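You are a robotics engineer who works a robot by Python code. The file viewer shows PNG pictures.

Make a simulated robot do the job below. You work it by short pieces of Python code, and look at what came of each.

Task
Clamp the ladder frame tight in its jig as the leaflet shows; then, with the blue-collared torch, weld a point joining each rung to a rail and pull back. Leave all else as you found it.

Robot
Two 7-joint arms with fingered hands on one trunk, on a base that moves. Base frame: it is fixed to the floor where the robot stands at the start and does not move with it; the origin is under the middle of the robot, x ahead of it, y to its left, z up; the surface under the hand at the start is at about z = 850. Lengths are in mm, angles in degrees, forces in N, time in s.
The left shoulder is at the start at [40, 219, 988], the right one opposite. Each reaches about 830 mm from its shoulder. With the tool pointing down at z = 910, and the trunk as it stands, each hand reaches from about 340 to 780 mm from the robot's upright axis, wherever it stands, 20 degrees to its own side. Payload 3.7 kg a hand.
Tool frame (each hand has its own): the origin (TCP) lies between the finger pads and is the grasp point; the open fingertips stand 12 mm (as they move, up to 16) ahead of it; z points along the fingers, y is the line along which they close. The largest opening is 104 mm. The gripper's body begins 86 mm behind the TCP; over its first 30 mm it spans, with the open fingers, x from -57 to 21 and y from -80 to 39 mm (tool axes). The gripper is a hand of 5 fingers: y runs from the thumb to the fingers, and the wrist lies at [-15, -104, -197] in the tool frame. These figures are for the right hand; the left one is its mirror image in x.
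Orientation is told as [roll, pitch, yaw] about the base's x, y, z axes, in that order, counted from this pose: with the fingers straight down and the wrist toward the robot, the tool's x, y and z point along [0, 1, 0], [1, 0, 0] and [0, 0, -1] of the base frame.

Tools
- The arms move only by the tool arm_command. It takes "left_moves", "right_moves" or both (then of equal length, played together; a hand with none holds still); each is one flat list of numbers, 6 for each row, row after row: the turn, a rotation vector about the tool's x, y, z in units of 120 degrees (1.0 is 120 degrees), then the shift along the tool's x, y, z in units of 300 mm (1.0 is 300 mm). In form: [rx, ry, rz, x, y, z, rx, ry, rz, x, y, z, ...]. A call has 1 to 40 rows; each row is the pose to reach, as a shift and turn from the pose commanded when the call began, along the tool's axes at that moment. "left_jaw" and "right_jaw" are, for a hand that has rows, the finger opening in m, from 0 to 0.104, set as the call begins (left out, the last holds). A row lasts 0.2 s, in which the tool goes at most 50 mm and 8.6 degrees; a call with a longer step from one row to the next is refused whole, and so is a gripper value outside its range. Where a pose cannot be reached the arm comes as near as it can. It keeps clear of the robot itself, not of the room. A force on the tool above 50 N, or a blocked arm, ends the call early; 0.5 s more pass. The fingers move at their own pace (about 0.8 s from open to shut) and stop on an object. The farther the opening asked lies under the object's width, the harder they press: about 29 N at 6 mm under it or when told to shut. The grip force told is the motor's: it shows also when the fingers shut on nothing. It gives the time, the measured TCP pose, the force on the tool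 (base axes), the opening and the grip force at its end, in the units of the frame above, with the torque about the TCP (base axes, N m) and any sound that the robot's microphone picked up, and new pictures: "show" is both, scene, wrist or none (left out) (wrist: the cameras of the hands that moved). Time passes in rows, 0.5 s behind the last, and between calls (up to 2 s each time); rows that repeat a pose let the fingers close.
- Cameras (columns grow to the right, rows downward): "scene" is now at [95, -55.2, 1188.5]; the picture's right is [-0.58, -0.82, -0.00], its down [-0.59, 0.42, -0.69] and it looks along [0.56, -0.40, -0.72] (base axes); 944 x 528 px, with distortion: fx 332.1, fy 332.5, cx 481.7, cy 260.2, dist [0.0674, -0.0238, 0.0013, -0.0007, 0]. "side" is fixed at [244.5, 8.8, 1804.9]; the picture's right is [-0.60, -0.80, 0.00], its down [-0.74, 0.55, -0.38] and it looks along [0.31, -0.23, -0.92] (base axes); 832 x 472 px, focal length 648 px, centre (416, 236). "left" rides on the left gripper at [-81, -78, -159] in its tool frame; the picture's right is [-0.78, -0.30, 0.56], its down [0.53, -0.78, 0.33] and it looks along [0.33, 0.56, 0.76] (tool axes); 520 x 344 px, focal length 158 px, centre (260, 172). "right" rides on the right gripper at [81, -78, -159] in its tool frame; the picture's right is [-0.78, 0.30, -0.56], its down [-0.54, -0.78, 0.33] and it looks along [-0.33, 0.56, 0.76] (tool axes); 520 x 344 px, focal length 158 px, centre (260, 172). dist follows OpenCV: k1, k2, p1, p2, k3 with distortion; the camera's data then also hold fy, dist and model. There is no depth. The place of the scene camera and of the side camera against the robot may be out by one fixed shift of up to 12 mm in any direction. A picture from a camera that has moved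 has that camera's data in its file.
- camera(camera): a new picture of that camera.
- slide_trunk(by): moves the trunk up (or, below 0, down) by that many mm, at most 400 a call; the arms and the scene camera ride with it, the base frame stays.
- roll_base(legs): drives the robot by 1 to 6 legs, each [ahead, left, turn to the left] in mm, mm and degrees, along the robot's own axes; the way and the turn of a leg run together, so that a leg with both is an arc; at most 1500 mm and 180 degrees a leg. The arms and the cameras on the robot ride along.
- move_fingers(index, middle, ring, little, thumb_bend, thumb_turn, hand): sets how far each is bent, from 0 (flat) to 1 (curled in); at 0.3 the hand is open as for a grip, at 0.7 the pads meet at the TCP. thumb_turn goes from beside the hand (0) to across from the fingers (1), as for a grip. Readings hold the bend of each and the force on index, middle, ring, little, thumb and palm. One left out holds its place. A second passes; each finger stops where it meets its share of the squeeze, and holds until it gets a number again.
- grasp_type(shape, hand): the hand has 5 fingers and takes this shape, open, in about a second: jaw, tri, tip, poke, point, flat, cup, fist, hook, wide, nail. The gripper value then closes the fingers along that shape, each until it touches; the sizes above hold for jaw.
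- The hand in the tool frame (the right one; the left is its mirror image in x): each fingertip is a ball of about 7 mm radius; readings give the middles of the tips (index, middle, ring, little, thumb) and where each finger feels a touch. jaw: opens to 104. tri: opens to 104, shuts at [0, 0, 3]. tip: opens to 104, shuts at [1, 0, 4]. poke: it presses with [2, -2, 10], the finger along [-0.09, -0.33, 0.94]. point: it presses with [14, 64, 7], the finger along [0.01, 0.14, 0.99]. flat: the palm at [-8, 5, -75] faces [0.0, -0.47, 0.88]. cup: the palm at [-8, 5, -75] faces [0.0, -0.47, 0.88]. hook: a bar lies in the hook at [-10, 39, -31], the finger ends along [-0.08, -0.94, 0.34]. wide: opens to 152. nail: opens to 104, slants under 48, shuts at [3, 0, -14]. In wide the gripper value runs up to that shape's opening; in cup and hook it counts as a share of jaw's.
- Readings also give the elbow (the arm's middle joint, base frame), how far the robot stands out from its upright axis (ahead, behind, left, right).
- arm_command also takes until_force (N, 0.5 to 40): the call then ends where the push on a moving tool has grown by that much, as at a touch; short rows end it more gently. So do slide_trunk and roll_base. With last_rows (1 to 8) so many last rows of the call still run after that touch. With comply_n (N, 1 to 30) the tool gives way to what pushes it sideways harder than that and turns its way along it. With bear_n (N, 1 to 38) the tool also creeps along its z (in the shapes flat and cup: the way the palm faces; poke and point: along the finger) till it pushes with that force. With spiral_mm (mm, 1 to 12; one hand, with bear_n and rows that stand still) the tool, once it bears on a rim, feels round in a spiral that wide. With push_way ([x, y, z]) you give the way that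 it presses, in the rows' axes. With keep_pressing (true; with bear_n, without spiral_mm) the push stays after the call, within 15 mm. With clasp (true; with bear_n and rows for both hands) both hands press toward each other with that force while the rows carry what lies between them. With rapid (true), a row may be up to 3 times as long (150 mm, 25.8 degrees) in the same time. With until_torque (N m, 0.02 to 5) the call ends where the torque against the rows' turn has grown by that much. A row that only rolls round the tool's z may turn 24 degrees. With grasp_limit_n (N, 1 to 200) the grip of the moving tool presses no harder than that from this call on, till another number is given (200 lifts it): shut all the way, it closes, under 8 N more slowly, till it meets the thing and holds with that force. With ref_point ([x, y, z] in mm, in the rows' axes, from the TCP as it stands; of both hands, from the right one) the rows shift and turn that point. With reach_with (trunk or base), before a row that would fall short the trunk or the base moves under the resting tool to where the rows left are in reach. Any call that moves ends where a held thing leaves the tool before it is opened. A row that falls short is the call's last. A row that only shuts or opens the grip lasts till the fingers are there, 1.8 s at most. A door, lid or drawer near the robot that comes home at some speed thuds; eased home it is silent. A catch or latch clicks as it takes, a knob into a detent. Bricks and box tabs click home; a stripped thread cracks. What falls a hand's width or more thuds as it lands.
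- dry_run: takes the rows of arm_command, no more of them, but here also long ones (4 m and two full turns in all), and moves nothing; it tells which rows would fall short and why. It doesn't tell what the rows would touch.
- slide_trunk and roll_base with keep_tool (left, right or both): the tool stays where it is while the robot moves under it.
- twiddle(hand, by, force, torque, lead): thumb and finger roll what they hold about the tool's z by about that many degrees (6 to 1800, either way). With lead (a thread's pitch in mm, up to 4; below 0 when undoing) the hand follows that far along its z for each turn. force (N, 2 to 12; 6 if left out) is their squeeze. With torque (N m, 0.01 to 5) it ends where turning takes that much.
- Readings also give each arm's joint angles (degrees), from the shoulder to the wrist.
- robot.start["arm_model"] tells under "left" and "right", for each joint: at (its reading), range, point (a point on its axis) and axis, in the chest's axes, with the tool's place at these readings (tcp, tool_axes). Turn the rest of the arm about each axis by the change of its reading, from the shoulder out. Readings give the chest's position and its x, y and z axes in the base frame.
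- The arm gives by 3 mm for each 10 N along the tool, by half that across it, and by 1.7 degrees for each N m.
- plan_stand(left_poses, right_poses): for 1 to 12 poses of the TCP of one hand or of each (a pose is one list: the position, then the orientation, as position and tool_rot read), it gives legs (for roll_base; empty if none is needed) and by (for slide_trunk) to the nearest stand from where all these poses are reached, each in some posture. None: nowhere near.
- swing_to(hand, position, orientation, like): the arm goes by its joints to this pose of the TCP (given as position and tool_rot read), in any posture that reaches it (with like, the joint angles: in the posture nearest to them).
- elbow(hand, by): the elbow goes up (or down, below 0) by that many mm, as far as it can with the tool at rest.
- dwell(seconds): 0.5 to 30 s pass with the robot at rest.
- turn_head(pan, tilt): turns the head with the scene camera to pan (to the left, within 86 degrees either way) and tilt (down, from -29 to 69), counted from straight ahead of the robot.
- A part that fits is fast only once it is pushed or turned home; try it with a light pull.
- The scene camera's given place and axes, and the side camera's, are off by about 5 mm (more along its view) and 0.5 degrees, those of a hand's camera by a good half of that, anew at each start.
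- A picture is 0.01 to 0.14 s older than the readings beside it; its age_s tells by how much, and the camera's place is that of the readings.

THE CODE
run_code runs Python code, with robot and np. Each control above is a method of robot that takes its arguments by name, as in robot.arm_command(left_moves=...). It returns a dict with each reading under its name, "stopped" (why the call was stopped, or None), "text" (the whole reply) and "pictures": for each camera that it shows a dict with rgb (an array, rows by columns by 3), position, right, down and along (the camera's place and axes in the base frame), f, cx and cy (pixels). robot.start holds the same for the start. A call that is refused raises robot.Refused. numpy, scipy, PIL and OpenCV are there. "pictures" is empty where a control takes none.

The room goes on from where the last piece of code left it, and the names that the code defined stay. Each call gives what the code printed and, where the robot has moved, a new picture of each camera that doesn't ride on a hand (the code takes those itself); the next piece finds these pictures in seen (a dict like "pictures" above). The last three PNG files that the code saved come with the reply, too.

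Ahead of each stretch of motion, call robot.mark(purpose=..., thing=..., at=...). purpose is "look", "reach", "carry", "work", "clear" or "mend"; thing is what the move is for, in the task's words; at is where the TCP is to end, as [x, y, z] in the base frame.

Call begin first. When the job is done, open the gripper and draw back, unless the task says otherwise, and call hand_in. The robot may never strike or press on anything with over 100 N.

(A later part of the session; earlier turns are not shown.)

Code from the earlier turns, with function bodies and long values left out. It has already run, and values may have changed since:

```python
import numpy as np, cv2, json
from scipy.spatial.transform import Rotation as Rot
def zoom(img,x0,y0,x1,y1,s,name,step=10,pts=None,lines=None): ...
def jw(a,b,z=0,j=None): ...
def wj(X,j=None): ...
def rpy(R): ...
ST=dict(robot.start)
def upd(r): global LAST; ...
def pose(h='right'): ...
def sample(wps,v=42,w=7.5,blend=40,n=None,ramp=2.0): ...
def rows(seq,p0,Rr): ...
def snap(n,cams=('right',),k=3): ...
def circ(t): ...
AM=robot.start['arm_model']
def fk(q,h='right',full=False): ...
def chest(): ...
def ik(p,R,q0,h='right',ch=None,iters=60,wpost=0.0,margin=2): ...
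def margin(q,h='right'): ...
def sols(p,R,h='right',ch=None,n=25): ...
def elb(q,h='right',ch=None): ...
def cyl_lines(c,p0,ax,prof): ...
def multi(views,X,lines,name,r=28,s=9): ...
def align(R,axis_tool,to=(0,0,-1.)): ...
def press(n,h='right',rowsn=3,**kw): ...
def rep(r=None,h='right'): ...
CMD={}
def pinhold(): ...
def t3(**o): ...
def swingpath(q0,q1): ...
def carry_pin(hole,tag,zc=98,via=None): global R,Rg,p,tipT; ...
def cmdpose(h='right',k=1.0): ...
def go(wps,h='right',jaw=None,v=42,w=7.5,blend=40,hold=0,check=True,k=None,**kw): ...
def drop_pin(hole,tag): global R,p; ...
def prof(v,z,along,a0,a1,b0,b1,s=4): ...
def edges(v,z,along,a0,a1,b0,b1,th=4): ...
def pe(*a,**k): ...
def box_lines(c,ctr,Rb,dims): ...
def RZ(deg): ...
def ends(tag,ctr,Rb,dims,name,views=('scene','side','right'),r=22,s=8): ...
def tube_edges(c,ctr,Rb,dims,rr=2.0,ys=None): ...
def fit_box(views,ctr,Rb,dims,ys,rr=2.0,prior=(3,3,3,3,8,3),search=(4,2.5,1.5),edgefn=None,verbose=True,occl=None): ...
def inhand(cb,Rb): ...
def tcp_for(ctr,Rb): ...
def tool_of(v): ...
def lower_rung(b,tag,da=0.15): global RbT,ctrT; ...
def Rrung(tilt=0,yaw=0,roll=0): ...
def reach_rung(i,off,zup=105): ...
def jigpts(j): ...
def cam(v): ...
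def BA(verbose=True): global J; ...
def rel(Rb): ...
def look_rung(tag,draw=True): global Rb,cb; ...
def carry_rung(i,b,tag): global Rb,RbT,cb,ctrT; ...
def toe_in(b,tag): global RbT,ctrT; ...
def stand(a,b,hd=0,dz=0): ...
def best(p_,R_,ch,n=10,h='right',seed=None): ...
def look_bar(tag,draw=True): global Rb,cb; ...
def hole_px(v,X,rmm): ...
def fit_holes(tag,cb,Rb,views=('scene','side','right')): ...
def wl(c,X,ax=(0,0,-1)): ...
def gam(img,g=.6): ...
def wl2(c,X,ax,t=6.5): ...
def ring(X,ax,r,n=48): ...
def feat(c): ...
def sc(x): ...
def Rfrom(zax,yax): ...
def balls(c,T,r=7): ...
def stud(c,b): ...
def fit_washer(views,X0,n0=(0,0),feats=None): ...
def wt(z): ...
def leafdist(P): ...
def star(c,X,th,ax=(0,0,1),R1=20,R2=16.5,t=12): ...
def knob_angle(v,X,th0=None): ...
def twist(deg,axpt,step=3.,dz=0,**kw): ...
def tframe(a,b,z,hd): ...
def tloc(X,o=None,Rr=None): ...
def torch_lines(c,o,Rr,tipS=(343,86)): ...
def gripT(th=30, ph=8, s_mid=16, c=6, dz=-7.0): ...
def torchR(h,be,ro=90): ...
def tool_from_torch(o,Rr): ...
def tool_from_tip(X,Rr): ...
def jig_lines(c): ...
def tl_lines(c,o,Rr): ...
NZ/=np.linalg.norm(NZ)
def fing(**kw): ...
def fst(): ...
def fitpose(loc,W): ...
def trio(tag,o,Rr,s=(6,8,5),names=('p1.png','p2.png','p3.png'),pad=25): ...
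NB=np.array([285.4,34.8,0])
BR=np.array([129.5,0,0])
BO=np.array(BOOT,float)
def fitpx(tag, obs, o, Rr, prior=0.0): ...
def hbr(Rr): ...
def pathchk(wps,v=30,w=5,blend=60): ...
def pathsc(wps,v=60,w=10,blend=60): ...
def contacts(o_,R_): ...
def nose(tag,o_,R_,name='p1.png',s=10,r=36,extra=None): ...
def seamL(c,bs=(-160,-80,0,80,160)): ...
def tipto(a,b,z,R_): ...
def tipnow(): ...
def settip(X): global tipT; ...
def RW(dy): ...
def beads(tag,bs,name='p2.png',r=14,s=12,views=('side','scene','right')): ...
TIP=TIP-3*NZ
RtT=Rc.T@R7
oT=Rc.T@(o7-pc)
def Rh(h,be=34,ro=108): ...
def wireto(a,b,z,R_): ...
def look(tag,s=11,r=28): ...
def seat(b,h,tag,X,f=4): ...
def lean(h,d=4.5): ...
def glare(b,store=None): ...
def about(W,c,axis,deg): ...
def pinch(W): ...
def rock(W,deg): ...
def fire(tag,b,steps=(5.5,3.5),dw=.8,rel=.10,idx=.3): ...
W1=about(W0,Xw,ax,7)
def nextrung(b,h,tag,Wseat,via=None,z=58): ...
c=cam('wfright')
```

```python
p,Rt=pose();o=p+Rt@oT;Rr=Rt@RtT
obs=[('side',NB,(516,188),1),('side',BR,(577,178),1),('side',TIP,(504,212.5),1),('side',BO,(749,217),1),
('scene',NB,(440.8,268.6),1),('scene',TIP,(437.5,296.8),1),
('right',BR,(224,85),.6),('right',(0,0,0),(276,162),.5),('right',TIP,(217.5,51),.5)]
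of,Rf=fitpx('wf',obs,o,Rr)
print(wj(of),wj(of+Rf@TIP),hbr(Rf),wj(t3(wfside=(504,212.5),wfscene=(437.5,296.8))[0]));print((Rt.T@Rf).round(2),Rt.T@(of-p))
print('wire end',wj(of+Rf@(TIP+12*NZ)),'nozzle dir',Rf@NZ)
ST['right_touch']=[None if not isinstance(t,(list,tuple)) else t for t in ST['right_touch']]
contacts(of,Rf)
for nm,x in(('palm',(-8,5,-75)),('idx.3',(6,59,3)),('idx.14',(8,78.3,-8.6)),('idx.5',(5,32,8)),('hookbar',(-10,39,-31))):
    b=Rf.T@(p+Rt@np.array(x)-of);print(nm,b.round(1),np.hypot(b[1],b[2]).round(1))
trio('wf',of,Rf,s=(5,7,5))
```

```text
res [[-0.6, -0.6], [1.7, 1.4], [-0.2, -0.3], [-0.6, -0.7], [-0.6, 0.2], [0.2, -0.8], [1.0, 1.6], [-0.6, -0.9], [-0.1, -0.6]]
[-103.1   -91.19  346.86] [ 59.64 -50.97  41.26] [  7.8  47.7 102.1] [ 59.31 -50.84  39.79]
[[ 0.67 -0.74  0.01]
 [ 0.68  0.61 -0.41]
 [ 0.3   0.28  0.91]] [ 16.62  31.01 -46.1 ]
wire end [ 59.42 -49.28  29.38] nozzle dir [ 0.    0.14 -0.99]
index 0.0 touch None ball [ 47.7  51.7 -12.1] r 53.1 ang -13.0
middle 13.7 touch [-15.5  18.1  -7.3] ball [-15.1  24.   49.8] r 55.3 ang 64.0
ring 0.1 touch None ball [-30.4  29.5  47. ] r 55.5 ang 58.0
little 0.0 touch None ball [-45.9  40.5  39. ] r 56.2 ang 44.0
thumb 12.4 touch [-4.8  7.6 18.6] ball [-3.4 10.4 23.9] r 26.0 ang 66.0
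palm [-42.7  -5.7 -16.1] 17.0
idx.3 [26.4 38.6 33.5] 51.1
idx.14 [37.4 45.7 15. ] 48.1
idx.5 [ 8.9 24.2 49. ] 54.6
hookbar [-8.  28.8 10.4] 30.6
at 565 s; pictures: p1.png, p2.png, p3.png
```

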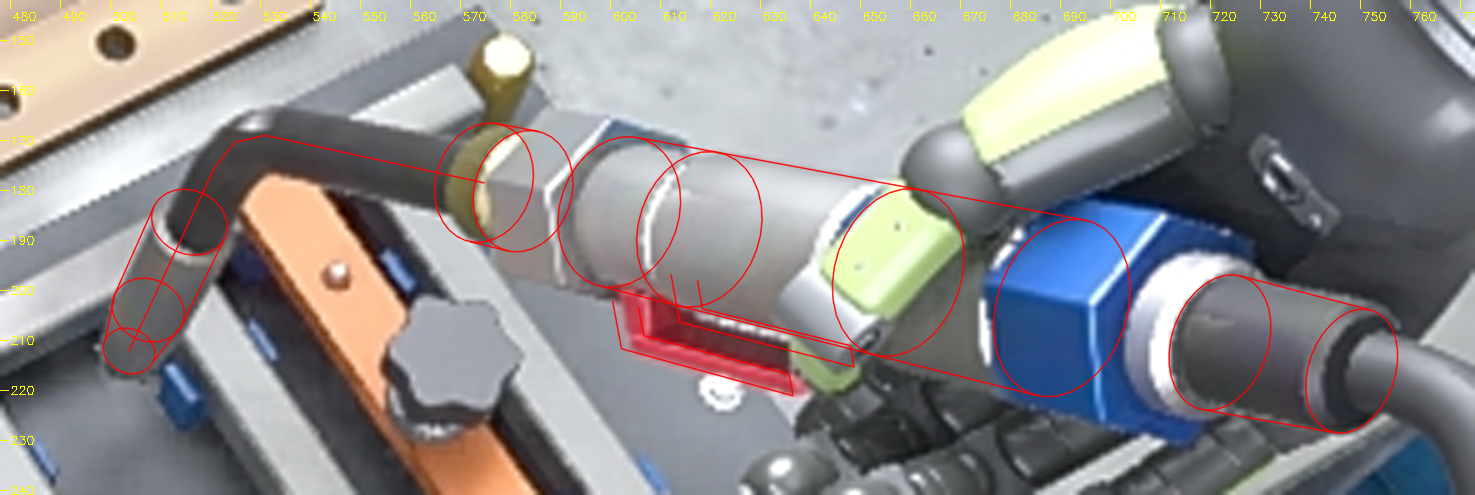

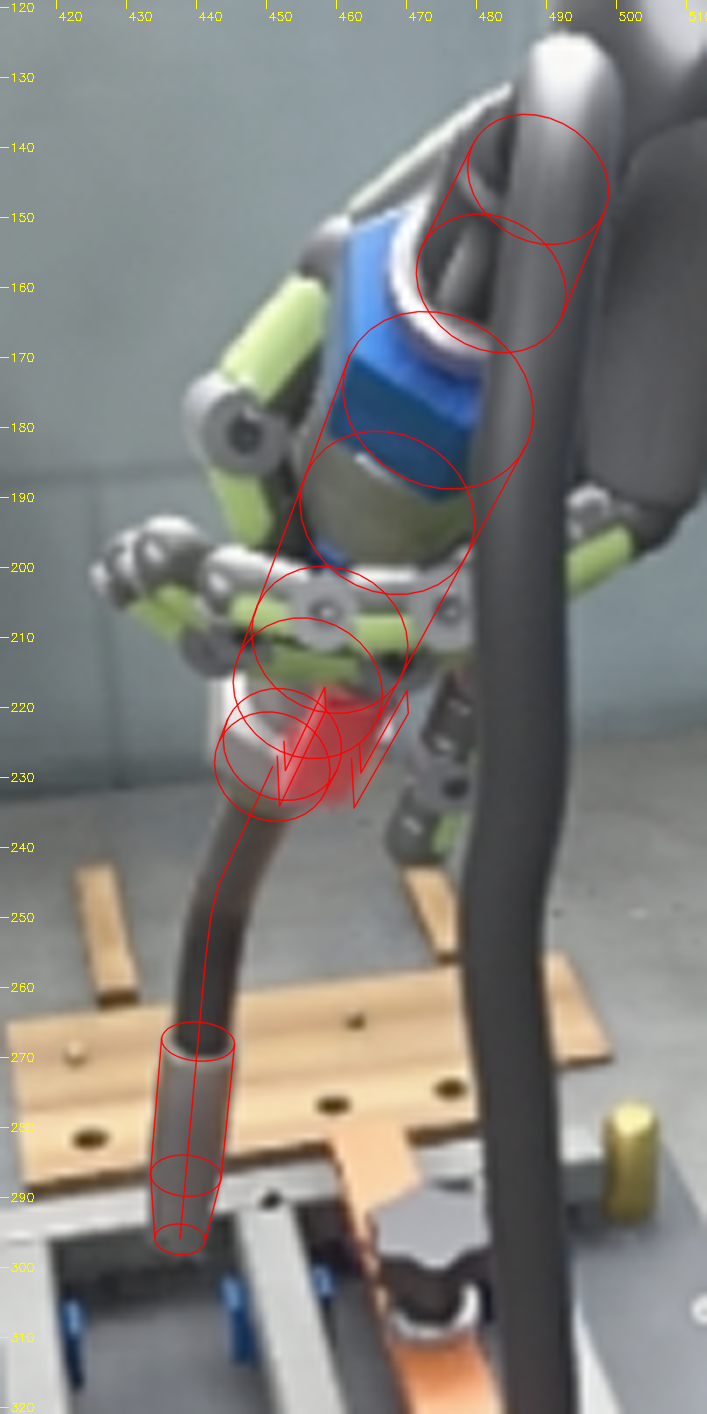

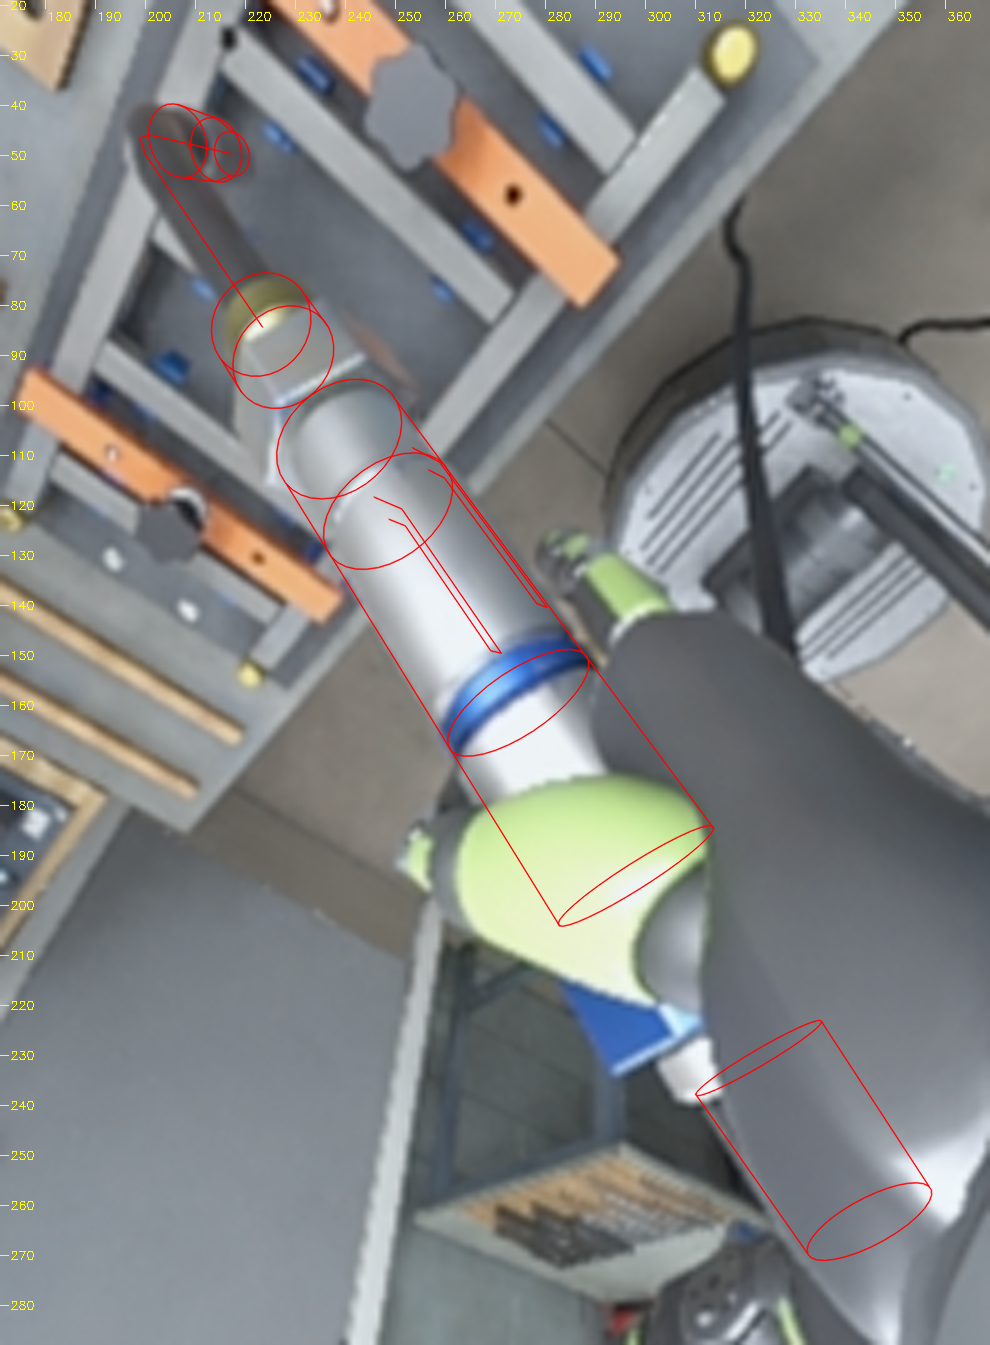

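```python
pc,Rc=CMD['right'];RtT=Rc.T@Rf;oT=Rc.T@(of-pc);settip(jw(59.5,-50.9,40.5))
Rn=Rh(13,41,102)
Wt=wireto(68,-15,115,Rn)
robot.mark(purpose='mend',thing='torch, lift it clear and firm up the grip',at=[float(x) for x in Wt[0]])
r=go([wireto(59,-47,70,Rc),Wt],v=14,w=2,blend=25,k=0);fst()
fing(ring=1.0,little=1.0)
snap('wg',('right','scene','side'))
p,Rt=pose();o=p+Rt@oT;Rr=Rt@RtT
trio('wg',o,Rr,s=(5,7,5))
```

```text
t 567.5 | jig [-146.6  -28.7  428.2] rot [ 22.5  73.7 -63.9] F [0.4, -0.1, -11.6] T [0.5, 0.11, 0.03] gap 60.4 grip 13.7 ff [0.0, 14.3, 0.0, 0.0, 12.4, 0.4]  
     {'right_touch': [None, [-6.9, 35.3, -52.0], None, None, [7.1, 25.5, -29.3]]}
   bend [0.0, 0.65, 0.71, 0.7, 1.0, 0.8] tips [[9.7, 99.8, -30.0], [-10.9, 15.3, 1.6], [-25.3, 9.3, -3.9], [-43.9, 8.8, -12.8], [6.8, 25.4, -22.4]]
   touch [None, [-6.9, 35.3, -52.0], None, None, [7.1, 25.5, -29.3]]
t 568.8 | jig [-147.5  -28.4  428.4] rot [ 22.3  73.6 -63.9] F [-0.7, -0.4, -10.9] T [0.5, 0.11, 0.02] gap 60.8 grip 14.8 ff [0.0, 14.4, 2.3, 0.0, 12.8, 0.2]  
     {'right_mean force': [0.04, -0.24, -11.02], 'right_touch': [None, [-6.3, 34.1, -53.1], [-28.9, 16.0, -49.7], None, [5.7, 24.8, -28.1]]}
   bend [0.0, 0.65, 0.86, 0.84, 0.89, 0.95] tips [[9.7, 99.8, -30.0], [-10.9, 15.3, 1.6], [-23.5, -21.8, -32.3], [-32.8, -18.7, -31.6], [6.2, 24.5, -23.1]]
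   touch [None, [-6.3, 34.1, -53.1], [-28.9, 16.0, -49.7], None, [5.7, 24.8, -28.1]]
at 569 s; pictures: scene, side, p1.png, p2.png, p3.png
```

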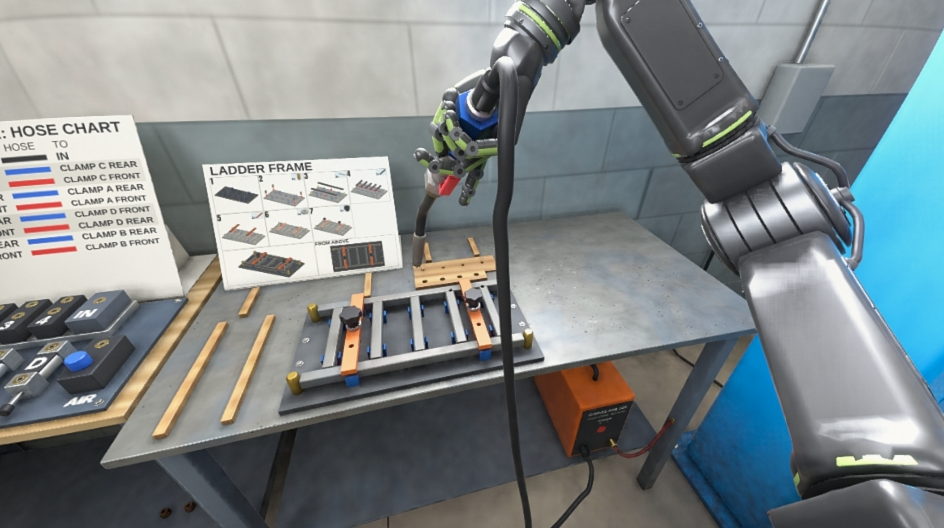

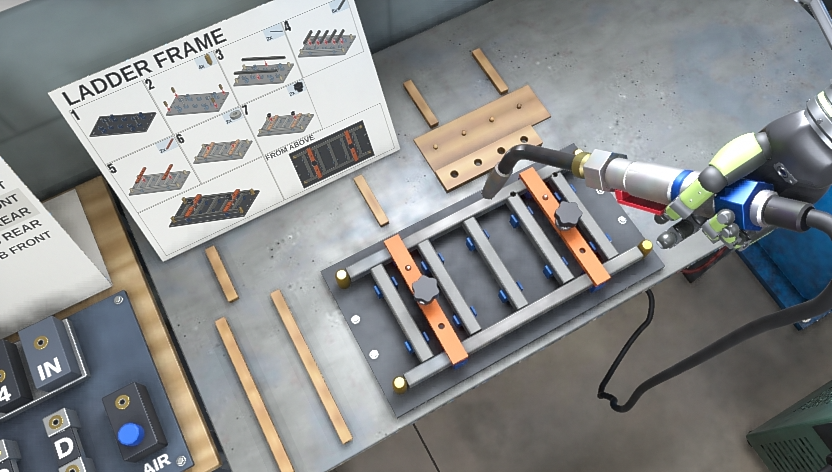

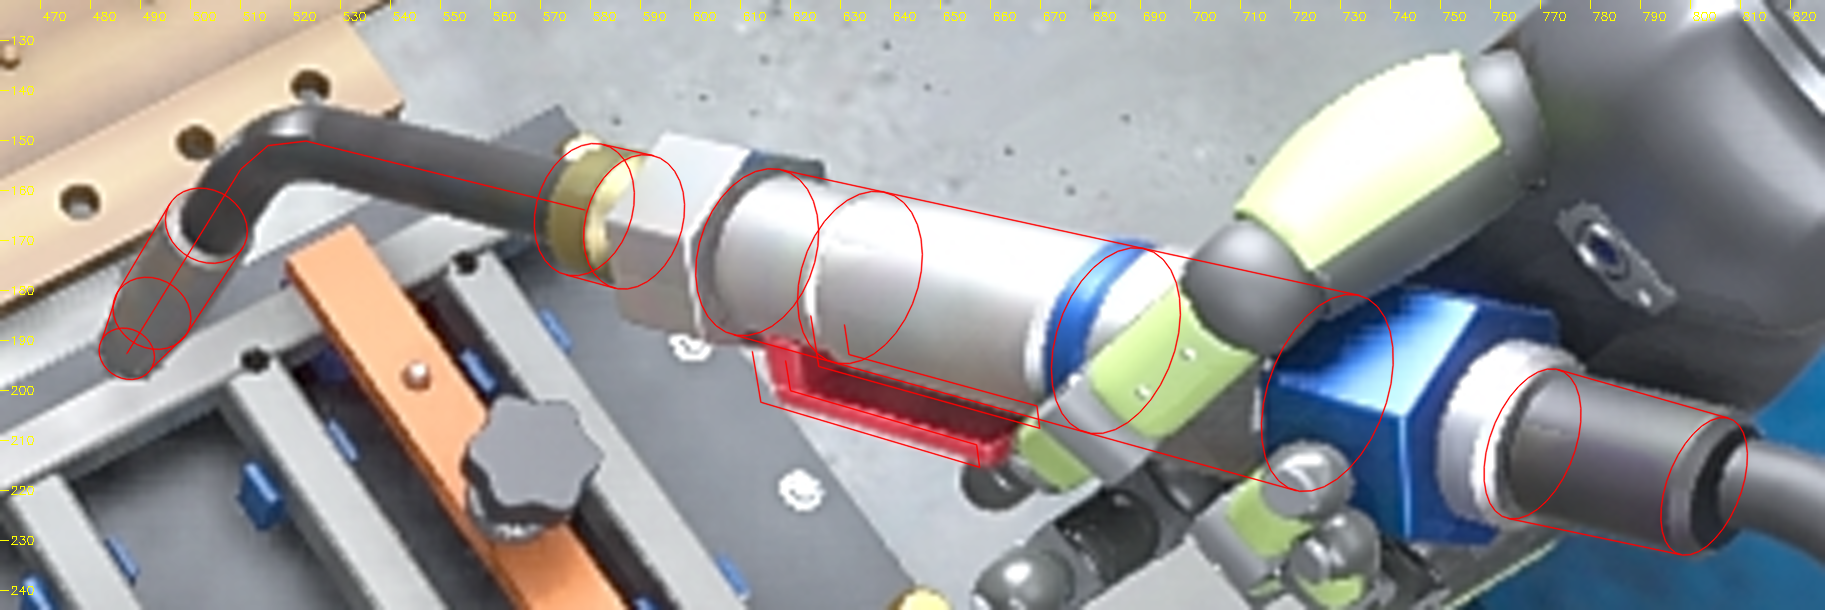

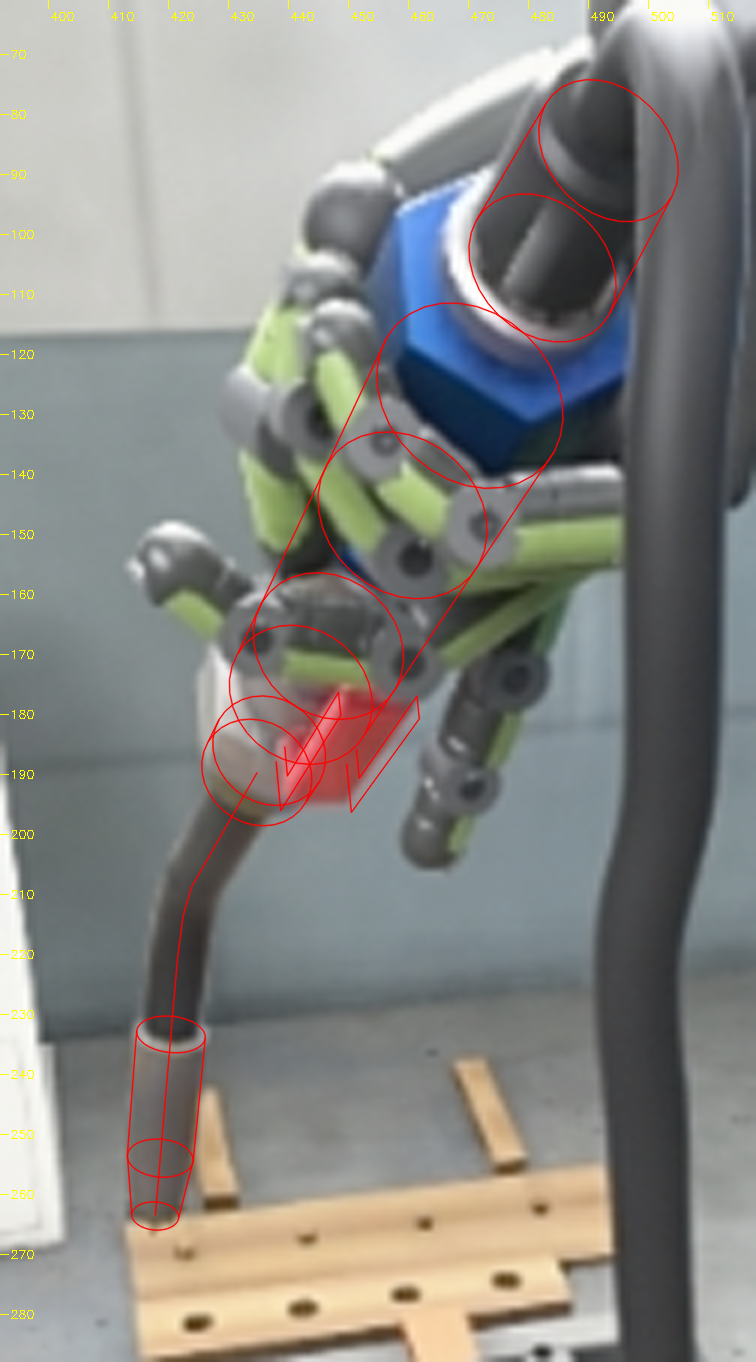

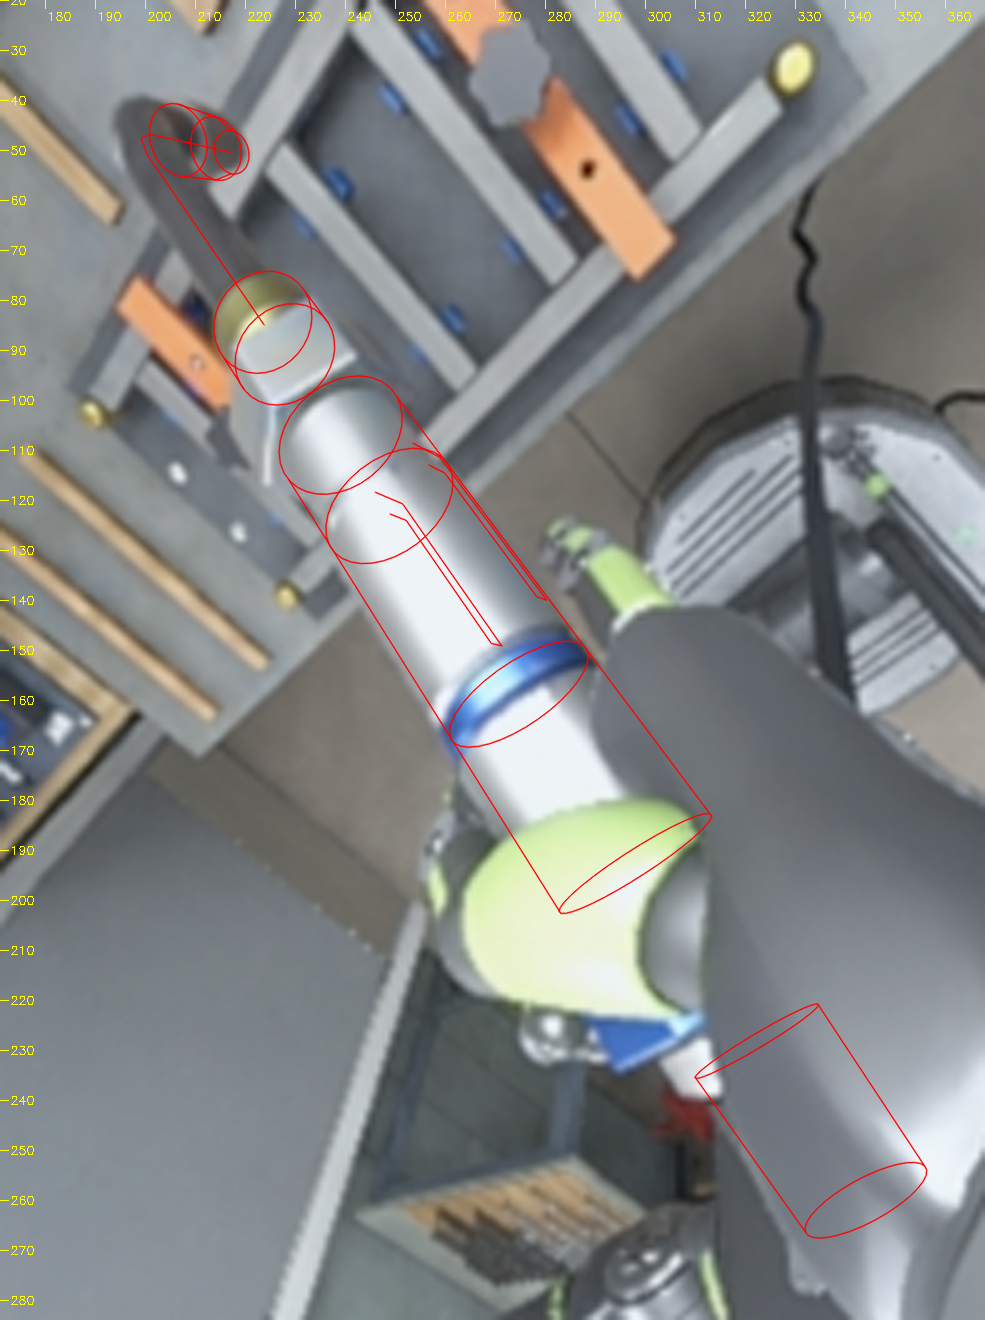

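```python
print(AM['left']['range'],ST['left_joint angles'])
def torch_at(W): return W[0]+W[1]@oT,W[1]@RtT
PB=np.array([-2.6,.3,3.4]);FD=np.array([.09,-.33,.94])
LHP=np.array([[x,y,z] for x in(-23,18,58) for y in(-55,-7,41) for z in(-129,-70,-16)]+[[15,-104,-197],[-81,-78,-159]],float)
LHR=np.r_[np.zeros(27),50,28]
def obst(W):
    o_,R_=torch_at(W);P=[];r=[]
    for s in range(-110,240,10): P.append(o_+R_@[s,0,0]);r.append(24 if s<122 else 14)
    for x in[(9.7,99.8,-30),(9,75,-42),(-10.9,15.3,1.6),(-10,33,-20),(-9,42,-45),(-23.5,-21.8,-32.3),(-32.8,-18.7,-31.6),(-26,3,-22),(-26,22,-35),(-40,10,-35),(6.2,24.5,-23.1),(3,0,-20)]: P.append(W[0]+W[1]@np.array(x,float));r.append(10)
    b0=o_+R_@[-140,0,0]
    for k in range(0,450,20): P.append(b0+jw(-30,-k*.12,-k)-jw(0,0,0));r.append(25)
    return np.array(P),np.array(r)
def leftpose(W,RL,n=37,s=55,d=1.5):
    o_,R_=torch_at(W);return (o_+R_@[s,n,d]-RL@PB,RL)
def clear(WL,W):
    P,r=obst(W);Q=WL[0]+LHP@WL[1].T;D=np.linalg.norm(Q[:,None]-P[None],axis=2)-r[None]-LHR[:,None]
    zj=np.array([wj(q)[2] for q in Q])-LHR;return D.min(),zj.min()
W3s=wireto(79,0,32,Rh(14,40,102));W5s=wireto(79,160,32,Rh(24,40,102))
for W in(W3s,W5s):
    q,e=ik(*W,np.array(ST['right_joint angles'],float));print(wj(W[0]).round(),q.round(),margin(q))
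o_,R_=torch_at(W3s);res=[];qL=np.array(ST['left_joint angles'],float);RL0=pose('left')[1]
for al in(20,35,50):
  for be in(-15,0,15,30):
    f=R_@(np.array([np.tan(np.radians(be)),-np.cos(np.radians(al)),-np.sin(np.radians(al))]));f/=np.linalg.norm(f)
    A=Rot.align_vectors([f],[FD])[0].as_matrix()
    for sp in range(0,360,20):
        RL=Rot.from_rotvec(f*np.radians(sp)).as_matrix()@A;WL=leftpose(W3s,RL);cl=clear(WL,W3s)
        if cl[0]<6 or cl[1]<70: continue
        q,e=ik(*WL,qL,'left',iters=120)
        if e<1: res.append((round(margin(q,'left')),al,be,sp,np.round(cl),round(np.degrees(Rot.from_matrix(RL0.T@RL).magnitude())),q.round(),elb(q,'left',chest()).round(),RL))
res.sort(key=lambda x:-x[0])
for x in res[:25]: print(x[:-1])
```

```text
[[-66.0, 170.0], [-23.0, 147.0], [-147.0, 147.0], [2.0, 144.0], [-164.0, 164.0], [-115.0, 115.0], [-172.0, 172.0]] [154.9, 77.7, -90.1, 103.6, 102.9, -114.8, 28.7]
[-141.  -20.  341.] [ 90.  45. -54.  91. 110. -92. 143.] 23.088125885391037
[-135.  102.  341.] [ 94.  25. -58.  76. 107. -90. 137.] 24.53548038408114
(33, 20, 15, 140, array([  9., 110.]), 162, array([ 50.,  10., -46.,  85., -55.,  39.,   3.]), array([ 96.,  82., 974.]))
(25, 35, 30, 80, array([12., 75.]), 131, array([  68.,   12.,  -90.,   72., -126.,  -59.,  147.]), array([ 137.,   89., 1047.]))
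(24, 20, 0, 140, array([ 14., 104.]), 174, array([ 48.,   1., -34.,  73., -58.,  59., -15.]), array([ 90.,  37., 962.]))
(18, 35, 0, 120, array([ 10., 103.]), 176, array([ 58.,  -5., -30.,  51., -52.,  83.,  -8.]), array([ 121.,    6., 1012.]))
(18, 50, 30, 80, array([11., 97.]), 134, array([ 42.,  -5., -26.,  70., -48.,  57.,  38.]), array([ 70.,   2., 943.]))
(17, 20, -15, 200, array([ 11., 153.]), 163, array([ 100.,   18., -113.,  103.,  147.,   28.,  146.]), array([ 149.,  122., 1211.]))
(17, 35, 30, 100, array([ 7., 90.]), 139, array([ 39.,  -6., -24.,  77., -58.,  55.,  28.]), array([ 57.,  -2., 932.]))
(17, 50, 15, 80, array([14., 79.]), 150, array([ 56.,  -6., -34.,  45., -31.,  80.,  19.]), array([ 113.,   -4., 1000.]))
(14, 50, -15, 180, array([  7., 194.]), 140, array([ 102.,   20., -103.,   85.,  150.,  -28.,  140.]), array([ 143.,  133., 1224.]))
(12, 20, 0, 120, array([15., 72.]), 169, array([  75.,    8.,  -93.,   55., -152.,  -71.,  128.]), array([ 150.,   67., 1081.]))
(9, 35, -15, 200, array([  8., 172.]), 149, array([ 117.,   13., -127.,  102.,  138.,   19.,  163.]), array([ 129.,  100., 1294.]))
(5, 50, 30, 60, array([12., 76.]), 125, array([  64.,   12.,  -82.,   72., -131.,  -56.,  167.]), array([ 127.,   86., 1026.]))
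(4, 35, 0, 100, array([ 7., 71.]), 169, array([  75.,   -5.,  -87.,   27., -160.,  -94.,  156.]), array([ 148.,   -4., 1081.]))
(4, 50, -15, 140, array([  7., 188.]), 154, array([ 86.,   6., -82.,  45., 160., -79., 142.]), array([ 162.,   53., 1145.]))
(3, 20, -15, 160, array([ 15., 139.]), 170, array([ 68.,  18., -72.,  79., 161., -36., 125.]), array([ 132.,  122., 1055.]))
(3, 50, -15, 220, array([  6., 169.]), 131, array([ 47.,   0., -41., 106.,  28., -66., 169.]), array([ 86.,  28., 958.]))
(2, 20, -15, 140, array([ 17., 109.]), 173, array([ 64.,   8., -63.,  59., 162., -64., 130.]), array([ 134.,   69., 1035.]))
(2, 20, -15, 220, array([  7., 155.]), 160, array([ 24., -19., -30., 107.,  11., -52., 170.]), array([-20., -73., 901.]))
(2, 35, -15, 140, array([ 12., 146.]), 164, array([ 76.,   9., -74.,  55., 162., -69., 138.]), array([ 152.,   75., 1092.]))
(2, 35, -15, 160, array([  8., 168.]), 159, array([ 83.,  19., -85.,  75., 162., -42., 132.]), array([ 149.,  127., 1128.]))
(2, 35, -15, 240, array([  6., 143.]), 143, array([ 28., -15., -40., 107., -10., -54., 170.]), array([ -1., -52., 903.]))
(2, 35, 0, 140, array([ 10., 144.]), 176, array([ 76.,  15., -75.,  68., 162., -54., 154.]), array([ 148.,  107., 1095.]))
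(2, 50, -15, 160, array([  6., 191.]), 147, array([ 95.,  16., -96.,  68., 162., -53., 136.]), array([ 154.,  108., 1189.]))
(2, 50, -15, 260, array([  9., 138.]), 128, array([ 32.,  -7., -49., 104., -28., -48., 170.]), array([ 22., -13., 906.]))
(2, 50, 0, 280, array([  9., 149.]), 123, array([ 34., -12., -55.,  99., -50., -62., 170.]), array([ 24., -43., 916.]))
at 569 s; pictures: none, as the robot has not moved
```

```python
PB=np.array([-14,63,0.]);FD=np.array([-.01,.14,.99])
LHP=np.array([[x,y,z] for x in(-24,18,58) for y in(-52,-7,41) for z in(-129,-70,-16)]+[[15,-104,-197],[-81,-78,-159],[-14,57,-45],[-14,52,-80]],float)
LHR=np.r_[np.zeros(27),50,28,10,12]
res=[]
for al in(30,45,60,72):
  for be in(-20,0,20,40):
    f=R_@(np.array([np.tan(np.radians(be)),-np.cos(np.radians(al)),-np.sin(np.radians(al))]));f/=np.linalg.norm(f)
    A=Rot.align_vectors([f],[FD])[0].as_matrix()
    for sp in range(0,360,15):
        RL=Rot.from_rotvec(f*np.radians(sp)).as_matrix()@A;WL=leftpose(W3s,RL);cl=clear(WL,W3s)
        ang=np.degrees(Rot.from_matrix(RL0.T@RL).magnitude())
        if cl[0]<8 or cl[1]<70 or ang>150: continue
        best_=None
        for sd in(qL,[50,10,-46,85,-55,39,3],[70,30,-70,90,60,-60,100]):
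            q,e=ik(*WL,np.array(sd,float),'left',iters=80)
            if e<1 and(best_ is None or margin(q,'left')>margin(best_,'left')): best_=q
        if best_ is not None: q=best_;res.append((round(margin(q,'left')),al,be,sp,np.round(cl),round(ang),q.round(),elb(q,'left',chest()).round(),RL))
res.sort(key=lambda x:-min(x[0],28)*3+x[5])
for x in res[:25]: print(x[:-1])
```

```text
(30, 72, 40, 0, array([ 12., 154.]), 64, array([ 68.,  11., -83., 114., -15., -73., 122.]), array([ 137.,   83., 1047.]))
(31, 72, 40, 15, array([ 12., 149.]), 65, array([ 66.,  16., -83., 113., -20., -61., 113.]), array([ 129.,  111., 1040.]))
(29, 72, 40, 345, array([ 13., 167.]), 66, array([ 70.,   6., -81., 113.,  -7., -83., 133.]), array([ 144.,   53., 1059.]))
(32, 72, 40, 30, array([ 14., 153.]), 68, array([ 39.,  10., -53., 112., -11., -39.,  61.]), array([ 51.,  81., 926.]))
(33, 60, 40, 15, array([  9., 142.]), 70, array([ 64.,  10., -86., 109., -32., -72., 123.]), array([ 129.,   74., 1025.]))
(35, 60, 40, 30, array([ 10., 130.]), 72, array([ 63.,  15., -86., 109., -37., -61., 115.]), array([ 123.,  103., 1024.]))
(27, 60, 40, 0, array([  9., 150.]), 72, array([ 65.,   4., -85., 109., -25., -82., 132.]), array([ 133.,   45., 1031.]))
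(36, 60, 40, 45, array([ 12., 126.]), 75, array([  78.,   19., -101.,  108.,  -40.,  -59.,  122.]), array([ 144.,  125., 1098.]))
(35, 72, 40, 45, array([ 16., 159.]), 75, array([ 51.,  20., -63., 109., -12., -29.,  66.]), array([ 86., 134., 979.]))
(33, 72, 20, 330, array([ 17., 149.]), 78, array([ 50.,  15., -68., 111., -21., -43., 124.]), array([ 87., 106., 969.]))
(30, 72, 20, 315, array([ 18., 167.]), 79, array([ 54.,  13., -69., 114., -12., -55., 133.]), array([103.,  94., 987.]))
(37, 72, 20, 345, array([ 16., 127.]), 79, array([ 46.,  16., -64., 107., -30., -29., 117.]), array([ 73., 114., 955.]))
(38, 45, 40, 60, array([10., 94.]), 82, array([ 66.,  15., -93., 102., -55., -61., 112.]), array([ 128.,  107., 1034.]))
(38, 60, 40, 60, array([ 16., 132.]), 82, array([ 75.,  24., -95., 106., -47., -45., 111.]), array([ 132.,  150., 1083.]))
(28, 72, 20, 300, array([ 18., 193.]), 82, array([ 59.,  10., -69., 116.,  -2., -66., 142.]), array([ 119.,   80., 1009.]))
(39, 72, 20, 0, array([ 17., 111.]), 83, array([ 42.,  16., -58., 101., -37., -13., 108.]), array([ 61., 112., 941.]))
(39, 72, 40, 60, array([ 17., 167.]), 83, array([ 73.,  28., -85., 105., -33., -24.,  95.]), array([ 122.,  173., 1080.]))
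(24, 72, 40, 330, array([  9., 188.]), 71, array([ 73.,   1., -78., 111.,   1., -91., 144.]), array([ 149.,   27., 1075.]))
(33, 60, 20, 345, array([ 12., 105.]), 85, array([ 43.,  10., -68., 104., -50., -41., 136.]), array([ 64.,  76., 937.]))
(33, 60, 20, 0, array([12., 85.]), 86, array([ 39.,  10., -62., 100., -65., -28., 135.]), array([ 50.,  80., 924.]))
(31, 60, 20, 330, array([ 14., 132.]), 86, array([ 46.,   8., -70., 108., -38., -53., 140.]), array([ 78.,  66., 950.]))
(33, 30, 40, 75, array([ 9., 71.]), 87, array([  71.,   10., -103.,   96.,  -57.,  -76.,  111.]), array([ 141.,   75., 1054.]))
(41, 45, 40, 75, array([ 14., 104.]), 87, array([ 68.,  20., -93., 103., -57., -51., 104.]), array([ 127.,  132., 1050.]))
(38, 72, 20, 15, array([ 18., 105.]), 88, array([ 41.,  15., -52.,  95., -15.,   2.,  72.]), array([ 59., 107., 938.]))
(40, 60, 40, 75, array([ 20., 145.]), 89, array([ 53.,  22., -64., 104., -27., -16.,  60.]), array([ 88., 145., 988.]))
at 569 s; pictures: none, as the robot has not moved
```

```python
def leftR(W,al=62,be=38,sp=50):
    o_,R_=torch_at(W);f=R_@(np.array([np.tan(np.radians(be)),-np.cos(np.radians(al)),-np.sin(np.radians(al))]));f/=np.linalg.norm(f)
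    return Rot.from_rotvec(f*np.radians(sp)).as_matrix()@Rot.align_vectors([f],[FD])[0].as_matrix()
W4s=wireto(79,80,32,Rh(19,40,102))
RL=leftR(W3s);print(rpy(RL))
q=np.array([70,20,-90,107,-42,-52,113.])
for W in(W3s,W4s,W5s):
    RLw=W[1]@W3s[1].T@RL
    for nm,R__ in(('same',RL),('ride',RLw)):
        for n,d in((31,1.5),(65,25)):
            WL=leftpose(W,R__,n=n,d=d);q,e=ik(*WL,q,'left');print(nm,n,wj(WL[0]).round(),q.round(),round(margin(q,'left')),np.round(clear(WL,W)),elb(q,'left',chest()).round())
def cmdL():
    return CMD['left'] if CMD.get('left') is not None else pose('left')
def go2(wr,wl,v=30,w=6,blend=40,hold=0,dry=False,**kw):
    a0=CMD['right'];b0=cmdL()
    N=max(len(sample([a0]+wr,v,w,blend)),len(sample([b0]+wl,v,w,blend)))
    sr=sample([a0]+wr,v,w,blend,n=N);sl=sample([b0]+wl,v,w,blend,n=N);sr+=[sr[-1]]*hold;sl+=[sl[-1]]*hold
    a=dict(right_moves=rows(sr,*a0),left_moves=rows(sl,*b0))
    t=robot.dry_run(**a)['text']
    cl=[np.round(clear(l,r_)) for l,r_ in zip(sl,sr)]
    if dry: print(N,t);print([c.tolist() for c in cl]);return sr,sl
    assert t.startswith('every row is in reach'),t
    assert min(c[0] for c in cl)>3,cl
    r=upd(robot.arm_command(**a,**kw));rep(r);rep(r,'left')
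    CMD['right']=sr[-1];CMD['left']=sl[-1]
    if r.get('stopped'): CMD['right']=CMD['left']=None
    return r
CMD['left']=None
Wh=wireto(74,0,50,Rh(14,40,102));WLw=leftpose(W3s,RL,n=70,d=40)
sr,sl=go2([Wh],[(WLw[0]+[-60,90,-5],RL),WLw],dry=True,blend=100)
q=qL.copy()
for l in sl: q,e=ik(*l,q,'left');print(l[0].round(),q.round(),round(margin(q,'left')),round(e,1),elb(q,'left',chest()).round())
```

```text
[ -4.34 -68.61 -40.32]
same 31 [-109.  -32.  208.] [ 72.  23. -92. 105. -46. -44. 115.] 39 [ 12. 132.] [ 130.  146. 1070.]
same 65 [-134.   -8.  186.] [ 69.  28. -93. 111. -51. -45. 116.] 33 [ 51. 110.] [ 113.  174. 1057.]
ride 31 [-109.  -32.  208.] [ 72.  23. -92. 105. -46. -44. 115.] 39 [ 12. 132.] [ 130.  146. 1070.]
ride 65 [-134.   -8.  186.] [ 69.  28. -93. 111. -51. -45. 116.] 33 [ 51. 110.] [ 113.  174. 1056.]
same 31 [-104.   33.  208.] [ 72.  33. -90. 108. -52. -38. 122.] 36 [ 14. 132.] [ 107.  199. 1076.]
same 65 [-131.   55.  186.] [ 68.  39. -91. 113. -57. -39. 124.] 31 [ 52. 110.] [  85.  224. 1063.]
ride 31 [-106.   31.  208.] [ 71.  32. -91. 110. -46. -45. 114.] 34 [ 12. 132.] [ 110.  191. 1072.]
ride 65 [-133.   54.  186.] [ 67.  37. -92. 116. -52. -46. 116.] 28 [ 51. 110.] [  89.  216. 1060.]
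same 31 [-97.  98. 208.] [ 69.  43. -86. 108. -62. -30. 134.] 36 [ 16. 132.] [  76.  242. 1077.]
same 65 [-126.  118.  186.] [ 65.  48. -87. 113. -69. -31. 137.] 31 [ 53. 110.] [  50.  265. 1068.]
ride 31 [-101.   96.  208.] [ 69.  40. -88. 114. -47. -44. 115.] 30 [ 12. 132.] [  84.  230. 1072.]
ride 65 [-129.  116.  186.] [ 65.  45. -89. 118. -53. -45. 117.] 26 [ 51. 110.] [  59.  253. 1062.]
22 left hand would fall short: row 9, 10, 11, 12, 13, 14, 15, 16, 17, 18, 19, 20, 21, 22 (row 9: joint 4 at its end (1 is at the shoulder); short by 26.0 mm and 4.0 degrees; another posture of the arm reaches the last pose; with reach_with the robot looks for a place from which the rows are in reach)
left fingertips at the last pose, as now bent (base frame): [[318.0, -282.0, 1100.0], [331.0, -271.0, 1100.0], [340.0, -257.0, 1102.0], [337.0, -233.0, 1106.0], [289.0, -250.0, 991.0]]
right fingertips at the last pose, as now bent (base frame): [[314.0, -345.0, 1135.0], [286.0, -291.0, 1207.0], [267.0, -318.0, 1253.0], [257.0, -322.0, 1248.0], [302.0, -318.0, 1205.0]]
[[467.0, 438.0], [457.0, 425.0], [441.0, 405.0], [426.0, 384.0], [405.0, 364.0], [380.0, 344.0], [355.0, 324.0], [331.0, 304.0], [307.0, 284.0], [284.0, 265.0], [262.0, 246.0], [241.0, 228.0], [220.0, 210.0], [201.0, 192.0], [183.0, 175.0], [167.0, 147.0], [150.0, 124.0], [130.0, 110.0], [108.0, 106.0], [88.0, 108.0], [77.0, 108.0], [71.0, 109.0]]
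[ 106.  216. 1286.] [ 155.   78.  -90.  105.  103. -113.   30.] 2 0.1 [-119.  349. 1239.]
[ 112.  200. 1276.] [ 154.   80.  -90.  110.  104. -108.   32.] 7 0.0 [-122.  351. 1230.]
[ 121.  176. 1261.] [ 152.   83.  -90.  116.  104. -102.   34.] 13 0.0 [-127.  354. 1217.]
[ 129.  151. 1246.] [151.  85. -91. 122. 103. -94.  37.] 19 0.0 [-132.  356. 1204.]
[ 138.  127. 1231.] [149.  87. -92. 128. 102. -86.  39.] 16 0.0 [-137.  358. 1193.]
[ 147.  103. 1216.] [147.  89. -94. 134.  98. -78.  41.] 10 0.0 [-141.  359. 1183.]
[ 156.   79. 1200.] [145.  91. -96. 139.  93. -70.  44.] 5 0.0 [-145.  359. 1175.]
[ 164.   54. 1185.] [140.  91. -97. 142.  87. -62.  47.] 2 4.5 [-144.  360. 1173.]
[ 173.   30. 1170.] [130.  90. -94. 142.  83. -53.  47.] 2 17.7 [-137.  359. 1176.]
[ 182.    6. 1155.] [116.  88. -88. 142.  76. -44.  48.] 2 28.1 [-126.  358. 1178.]
[ 191.  -19. 1139.] [ 98.  85. -79. 142.  63. -35.  53.] 2 35.0 [-111.  357. 1173.]
[ 199.  -43. 1124.] [ 81.  82. -72. 142.  42. -28.  64.] 2 37.2 [ -92.  353. 1159.]
[ 208.  -67. 1109.] [ 61.  76. -62. 142.  15. -26.  78.] 2 33.6 [ -69.  345. 1126.]
[ 217.  -92. 1094.] [ 44.  67. -52. 142.  -3. -29.  81.] 2 23.4 [ -51.  327. 1071.]
[ 226. -116. 1078.] [ 35.  58. -49. 142. -13. -33.  78.] 2 7.0 [ -41.  302. 1021.]
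[ 235. -140. 1064.] [ 30.  51. -50. 138. -23. -30.  77.] 6 0.0 [-38. 277. 985.]
[ 246. -166. 1052.] [ 28.  44. -50. 133. -29. -24.  77.] 11 0.0 [-33. 249. 956.]
[ 260. -192. 1046.] [ 28.  37. -51. 127. -33. -21.  76.] 17 0.0 [-22. 221. 937.]
[ 275. -217. 1045.] [ 31.  32. -52. 122. -34. -21.  75.] 22 0.0 [ -4. 195. 930.]
[ 292. -242. 1046.] [ 34.  27. -54. 117. -34. -21.  74.] 27 0.0 [ 15. 171. 929.]
[ 303. -258. 1047.] [ 36.  24. -55. 114. -34. -21.  74.] 30 0.0 [ 27. 155. 929.]
[ 306. -264. 1047.] [ 36.  23. -56. 113. -34. -21.  74.] 31 0.1 [ 31. 149. 930.]
at 570 s; pictures: scene, side
```

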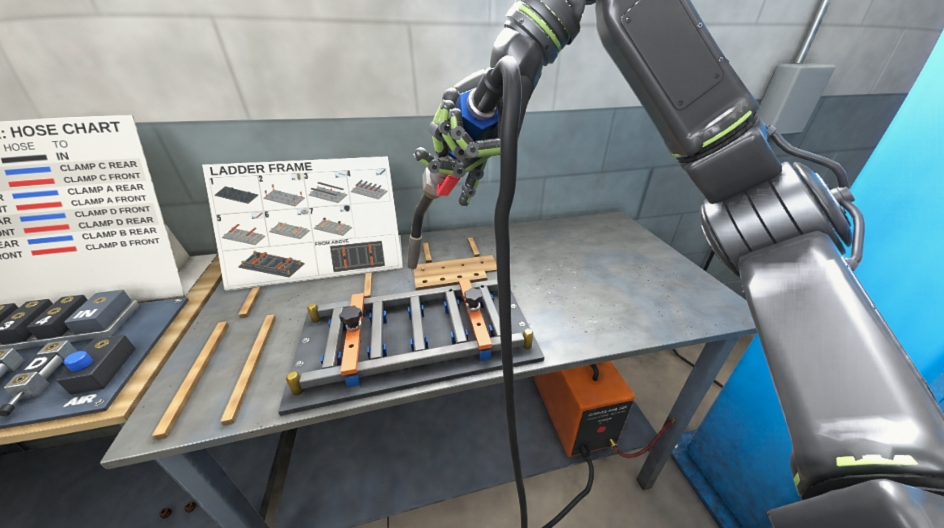

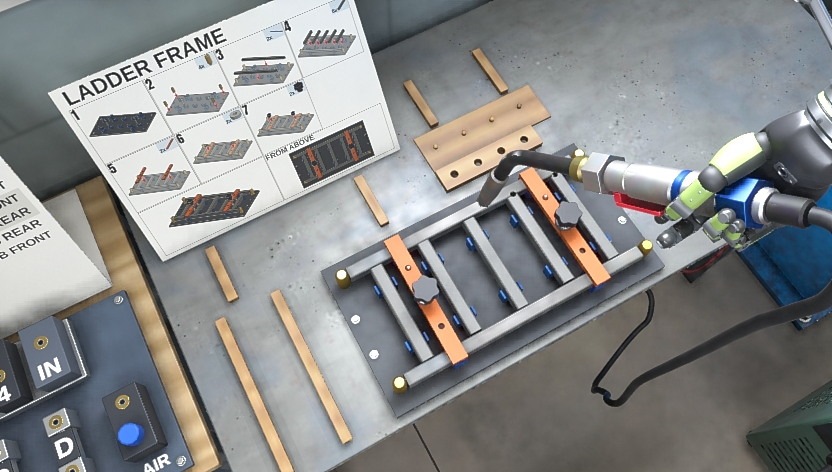

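```python
from scipy.spatial.transform import Slerp
def sl_(A,B,t): return Slerp([0,1],Rot.from_matrix([A,B]))(t).as_matrix()
snap('wh',('right','scene','side'))
p,Rt=pose();o=p+Rt@oT;Rr=Rt@RtT
trio('wh',o,Rr,s=(5,7,5))
wl=[(np.array([275,40,1190.]),sl_(RL0,RL,.55)),(WLw[0]+[-15,90,10],RL),WLw]
sr,sl=go2([Wh],wl,dry=True,blend=100)
q=qL.copy()
for l in sl: q,e=ik(*l,q,'left');print(l[0].round(),q.round(),round(margin(q,'left')),round(e,1),elb(q,'left',chest()).round())
```

```text
23 every row is in reach
left fingertips at the last pose, as now bent (base frame): [[318.0, -282.0, 1100.0], [331.0, -271.0, 1100.0], [340.0, -257.0, 1102.0], [337.0, -233.0, 1106.0], [289.0, -250.0, 991.0]]
right fingertips at the last pose, as now bent (base frame): [[314.0, -345.0, 1135.0], [286.0, -291.0, 1207.0], [267.0, -318.0, 1253.0], [257.0, -322.0, 1248.0], [302.0, -318.0, 1205.0]]
[[468.0, 440.0], [461.0, 431.0], [448.0, 417.0], [433.0, 401.0], [419.0, 385.0], [396.0, 368.0], [373.0, 352.0], [350.0, 336.0], [327.0, 319.0], [303.0, 302.0], [279.0, 284.0], [256.0, 265.0], [233.0, 247.0], [211.0, 229.0], [190.0, 211.0], [171.0, 194.0], [153.0, 164.0], [136.0, 139.0], [117.0, 122.0], [98.0, 114.0], [83.0, 111.0], [75.0, 109.0], [71.0, 109.0]]
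[ 108.  218. 1288.] [ 155.   78.  -91.  105.  103. -113.   29.] 2 0.1 [-118.  348. 1241.]
[ 118.  207. 1282.] [ 154.   79.  -91.  107.  103. -109.   30.] 6 0.0 [-119.  349. 1236.]
[ 134.  189. 1272.] [ 152.   80.  -91.  111.  103. -102.   31.] 13 0.0 [-120.  351. 1228.]
[ 153.  169. 1261.] [149.  82. -92. 115. 102. -94.  32.] 21 0.0 [-121.  353. 1220.]
[ 172.  149. 1250.] [147.  83. -94. 118. 100. -86.  33.] 23 0.0 [-122.  354. 1212.]
[ 192.  129. 1239.] [144.  84. -95. 122.  97. -77.  34.] 22 0.0 [-122.  355. 1206.]
[ 211.  108. 1228.] [141.  84. -97. 124.  94. -68.  36.] 20 0.0 [-121.  356. 1202.]
[ 229.   87. 1216.] [ 138.   84. -100.  127.   89.  -59.   38.] 17 0.0 [-118.  356. 1200.]
[ 245.   65. 1203.] [ 135.   84. -102.  129.   82.  -50.   41.] 15 0.0 [-113.  355. 1199.]
[ 258.   42. 1190.] [ 131.   82. -105.  131.   72.  -41.   48.] 13 0.1 [-105.  354. 1199.]
[ 268.   18. 1175.] [ 126.   80. -107.  133.   58.  -34.   58.] 11 0.2 [ -94.  352. 1201.]
[ 276.   -7. 1160.] [ 119.   78. -107.  135.   38.  -29.   73.] 9 0.0 [ -77.  348. 1200.]
[ 280.  -32. 1145.] [ 110.   75. -104.  135.   17.  -28.   88.] 9 0.0 [ -57.  343. 1193.]
[ 283.  -58. 1129.] [ 99.  71. -99. 135.  -2. -30. 100.] 9 0.0 [ -34.  335. 1179.]
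[ 284.  -83. 1113.] [ 90.  67. -96. 135. -17. -33. 108.] 9 0.0 [ -11.  325. 1160.]
[ 286. -109. 1098.] [ 81.  62. -93. 132. -30. -35. 114.] 12 0.0 [  10.  312. 1137.]
[ 288. -134. 1082.] [ 75.  57. -92. 129. -42. -36. 118.] 15 0.0 [  28.  296. 1112.]
[ 291. -160. 1068.] [ 70.  51. -91. 125. -51. -38. 121.] 19 0.0 [  44.  277. 1088.]
[ 294. -189. 1058.] [ 67.  46. -91. 122. -55. -39. 121.] 22 0.0 [  62.  255. 1072.]
[ 299. -218. 1052.] [ 67.  40. -91. 118. -55. -41. 120.] 26 0.0 [  80.  230. 1062.]
[ 303. -243. 1050.] [ 67.  35. -91. 115. -53. -43. 117.] 29 0.0 [  94.  207. 1057.]
[ 306. -259. 1048.] [ 67.  32. -92. 113. -52. -43. 116.] 31 0.0 [ 102.  193. 1054.]
[ 306. -264. 1047.] [ 67.  31. -92. 113. -52. -44. 116.] 31 0.0 [ 104.  188. 1053.]
at 570 s; pictures: scene, side, p1.png, p2.png, p3.png
```

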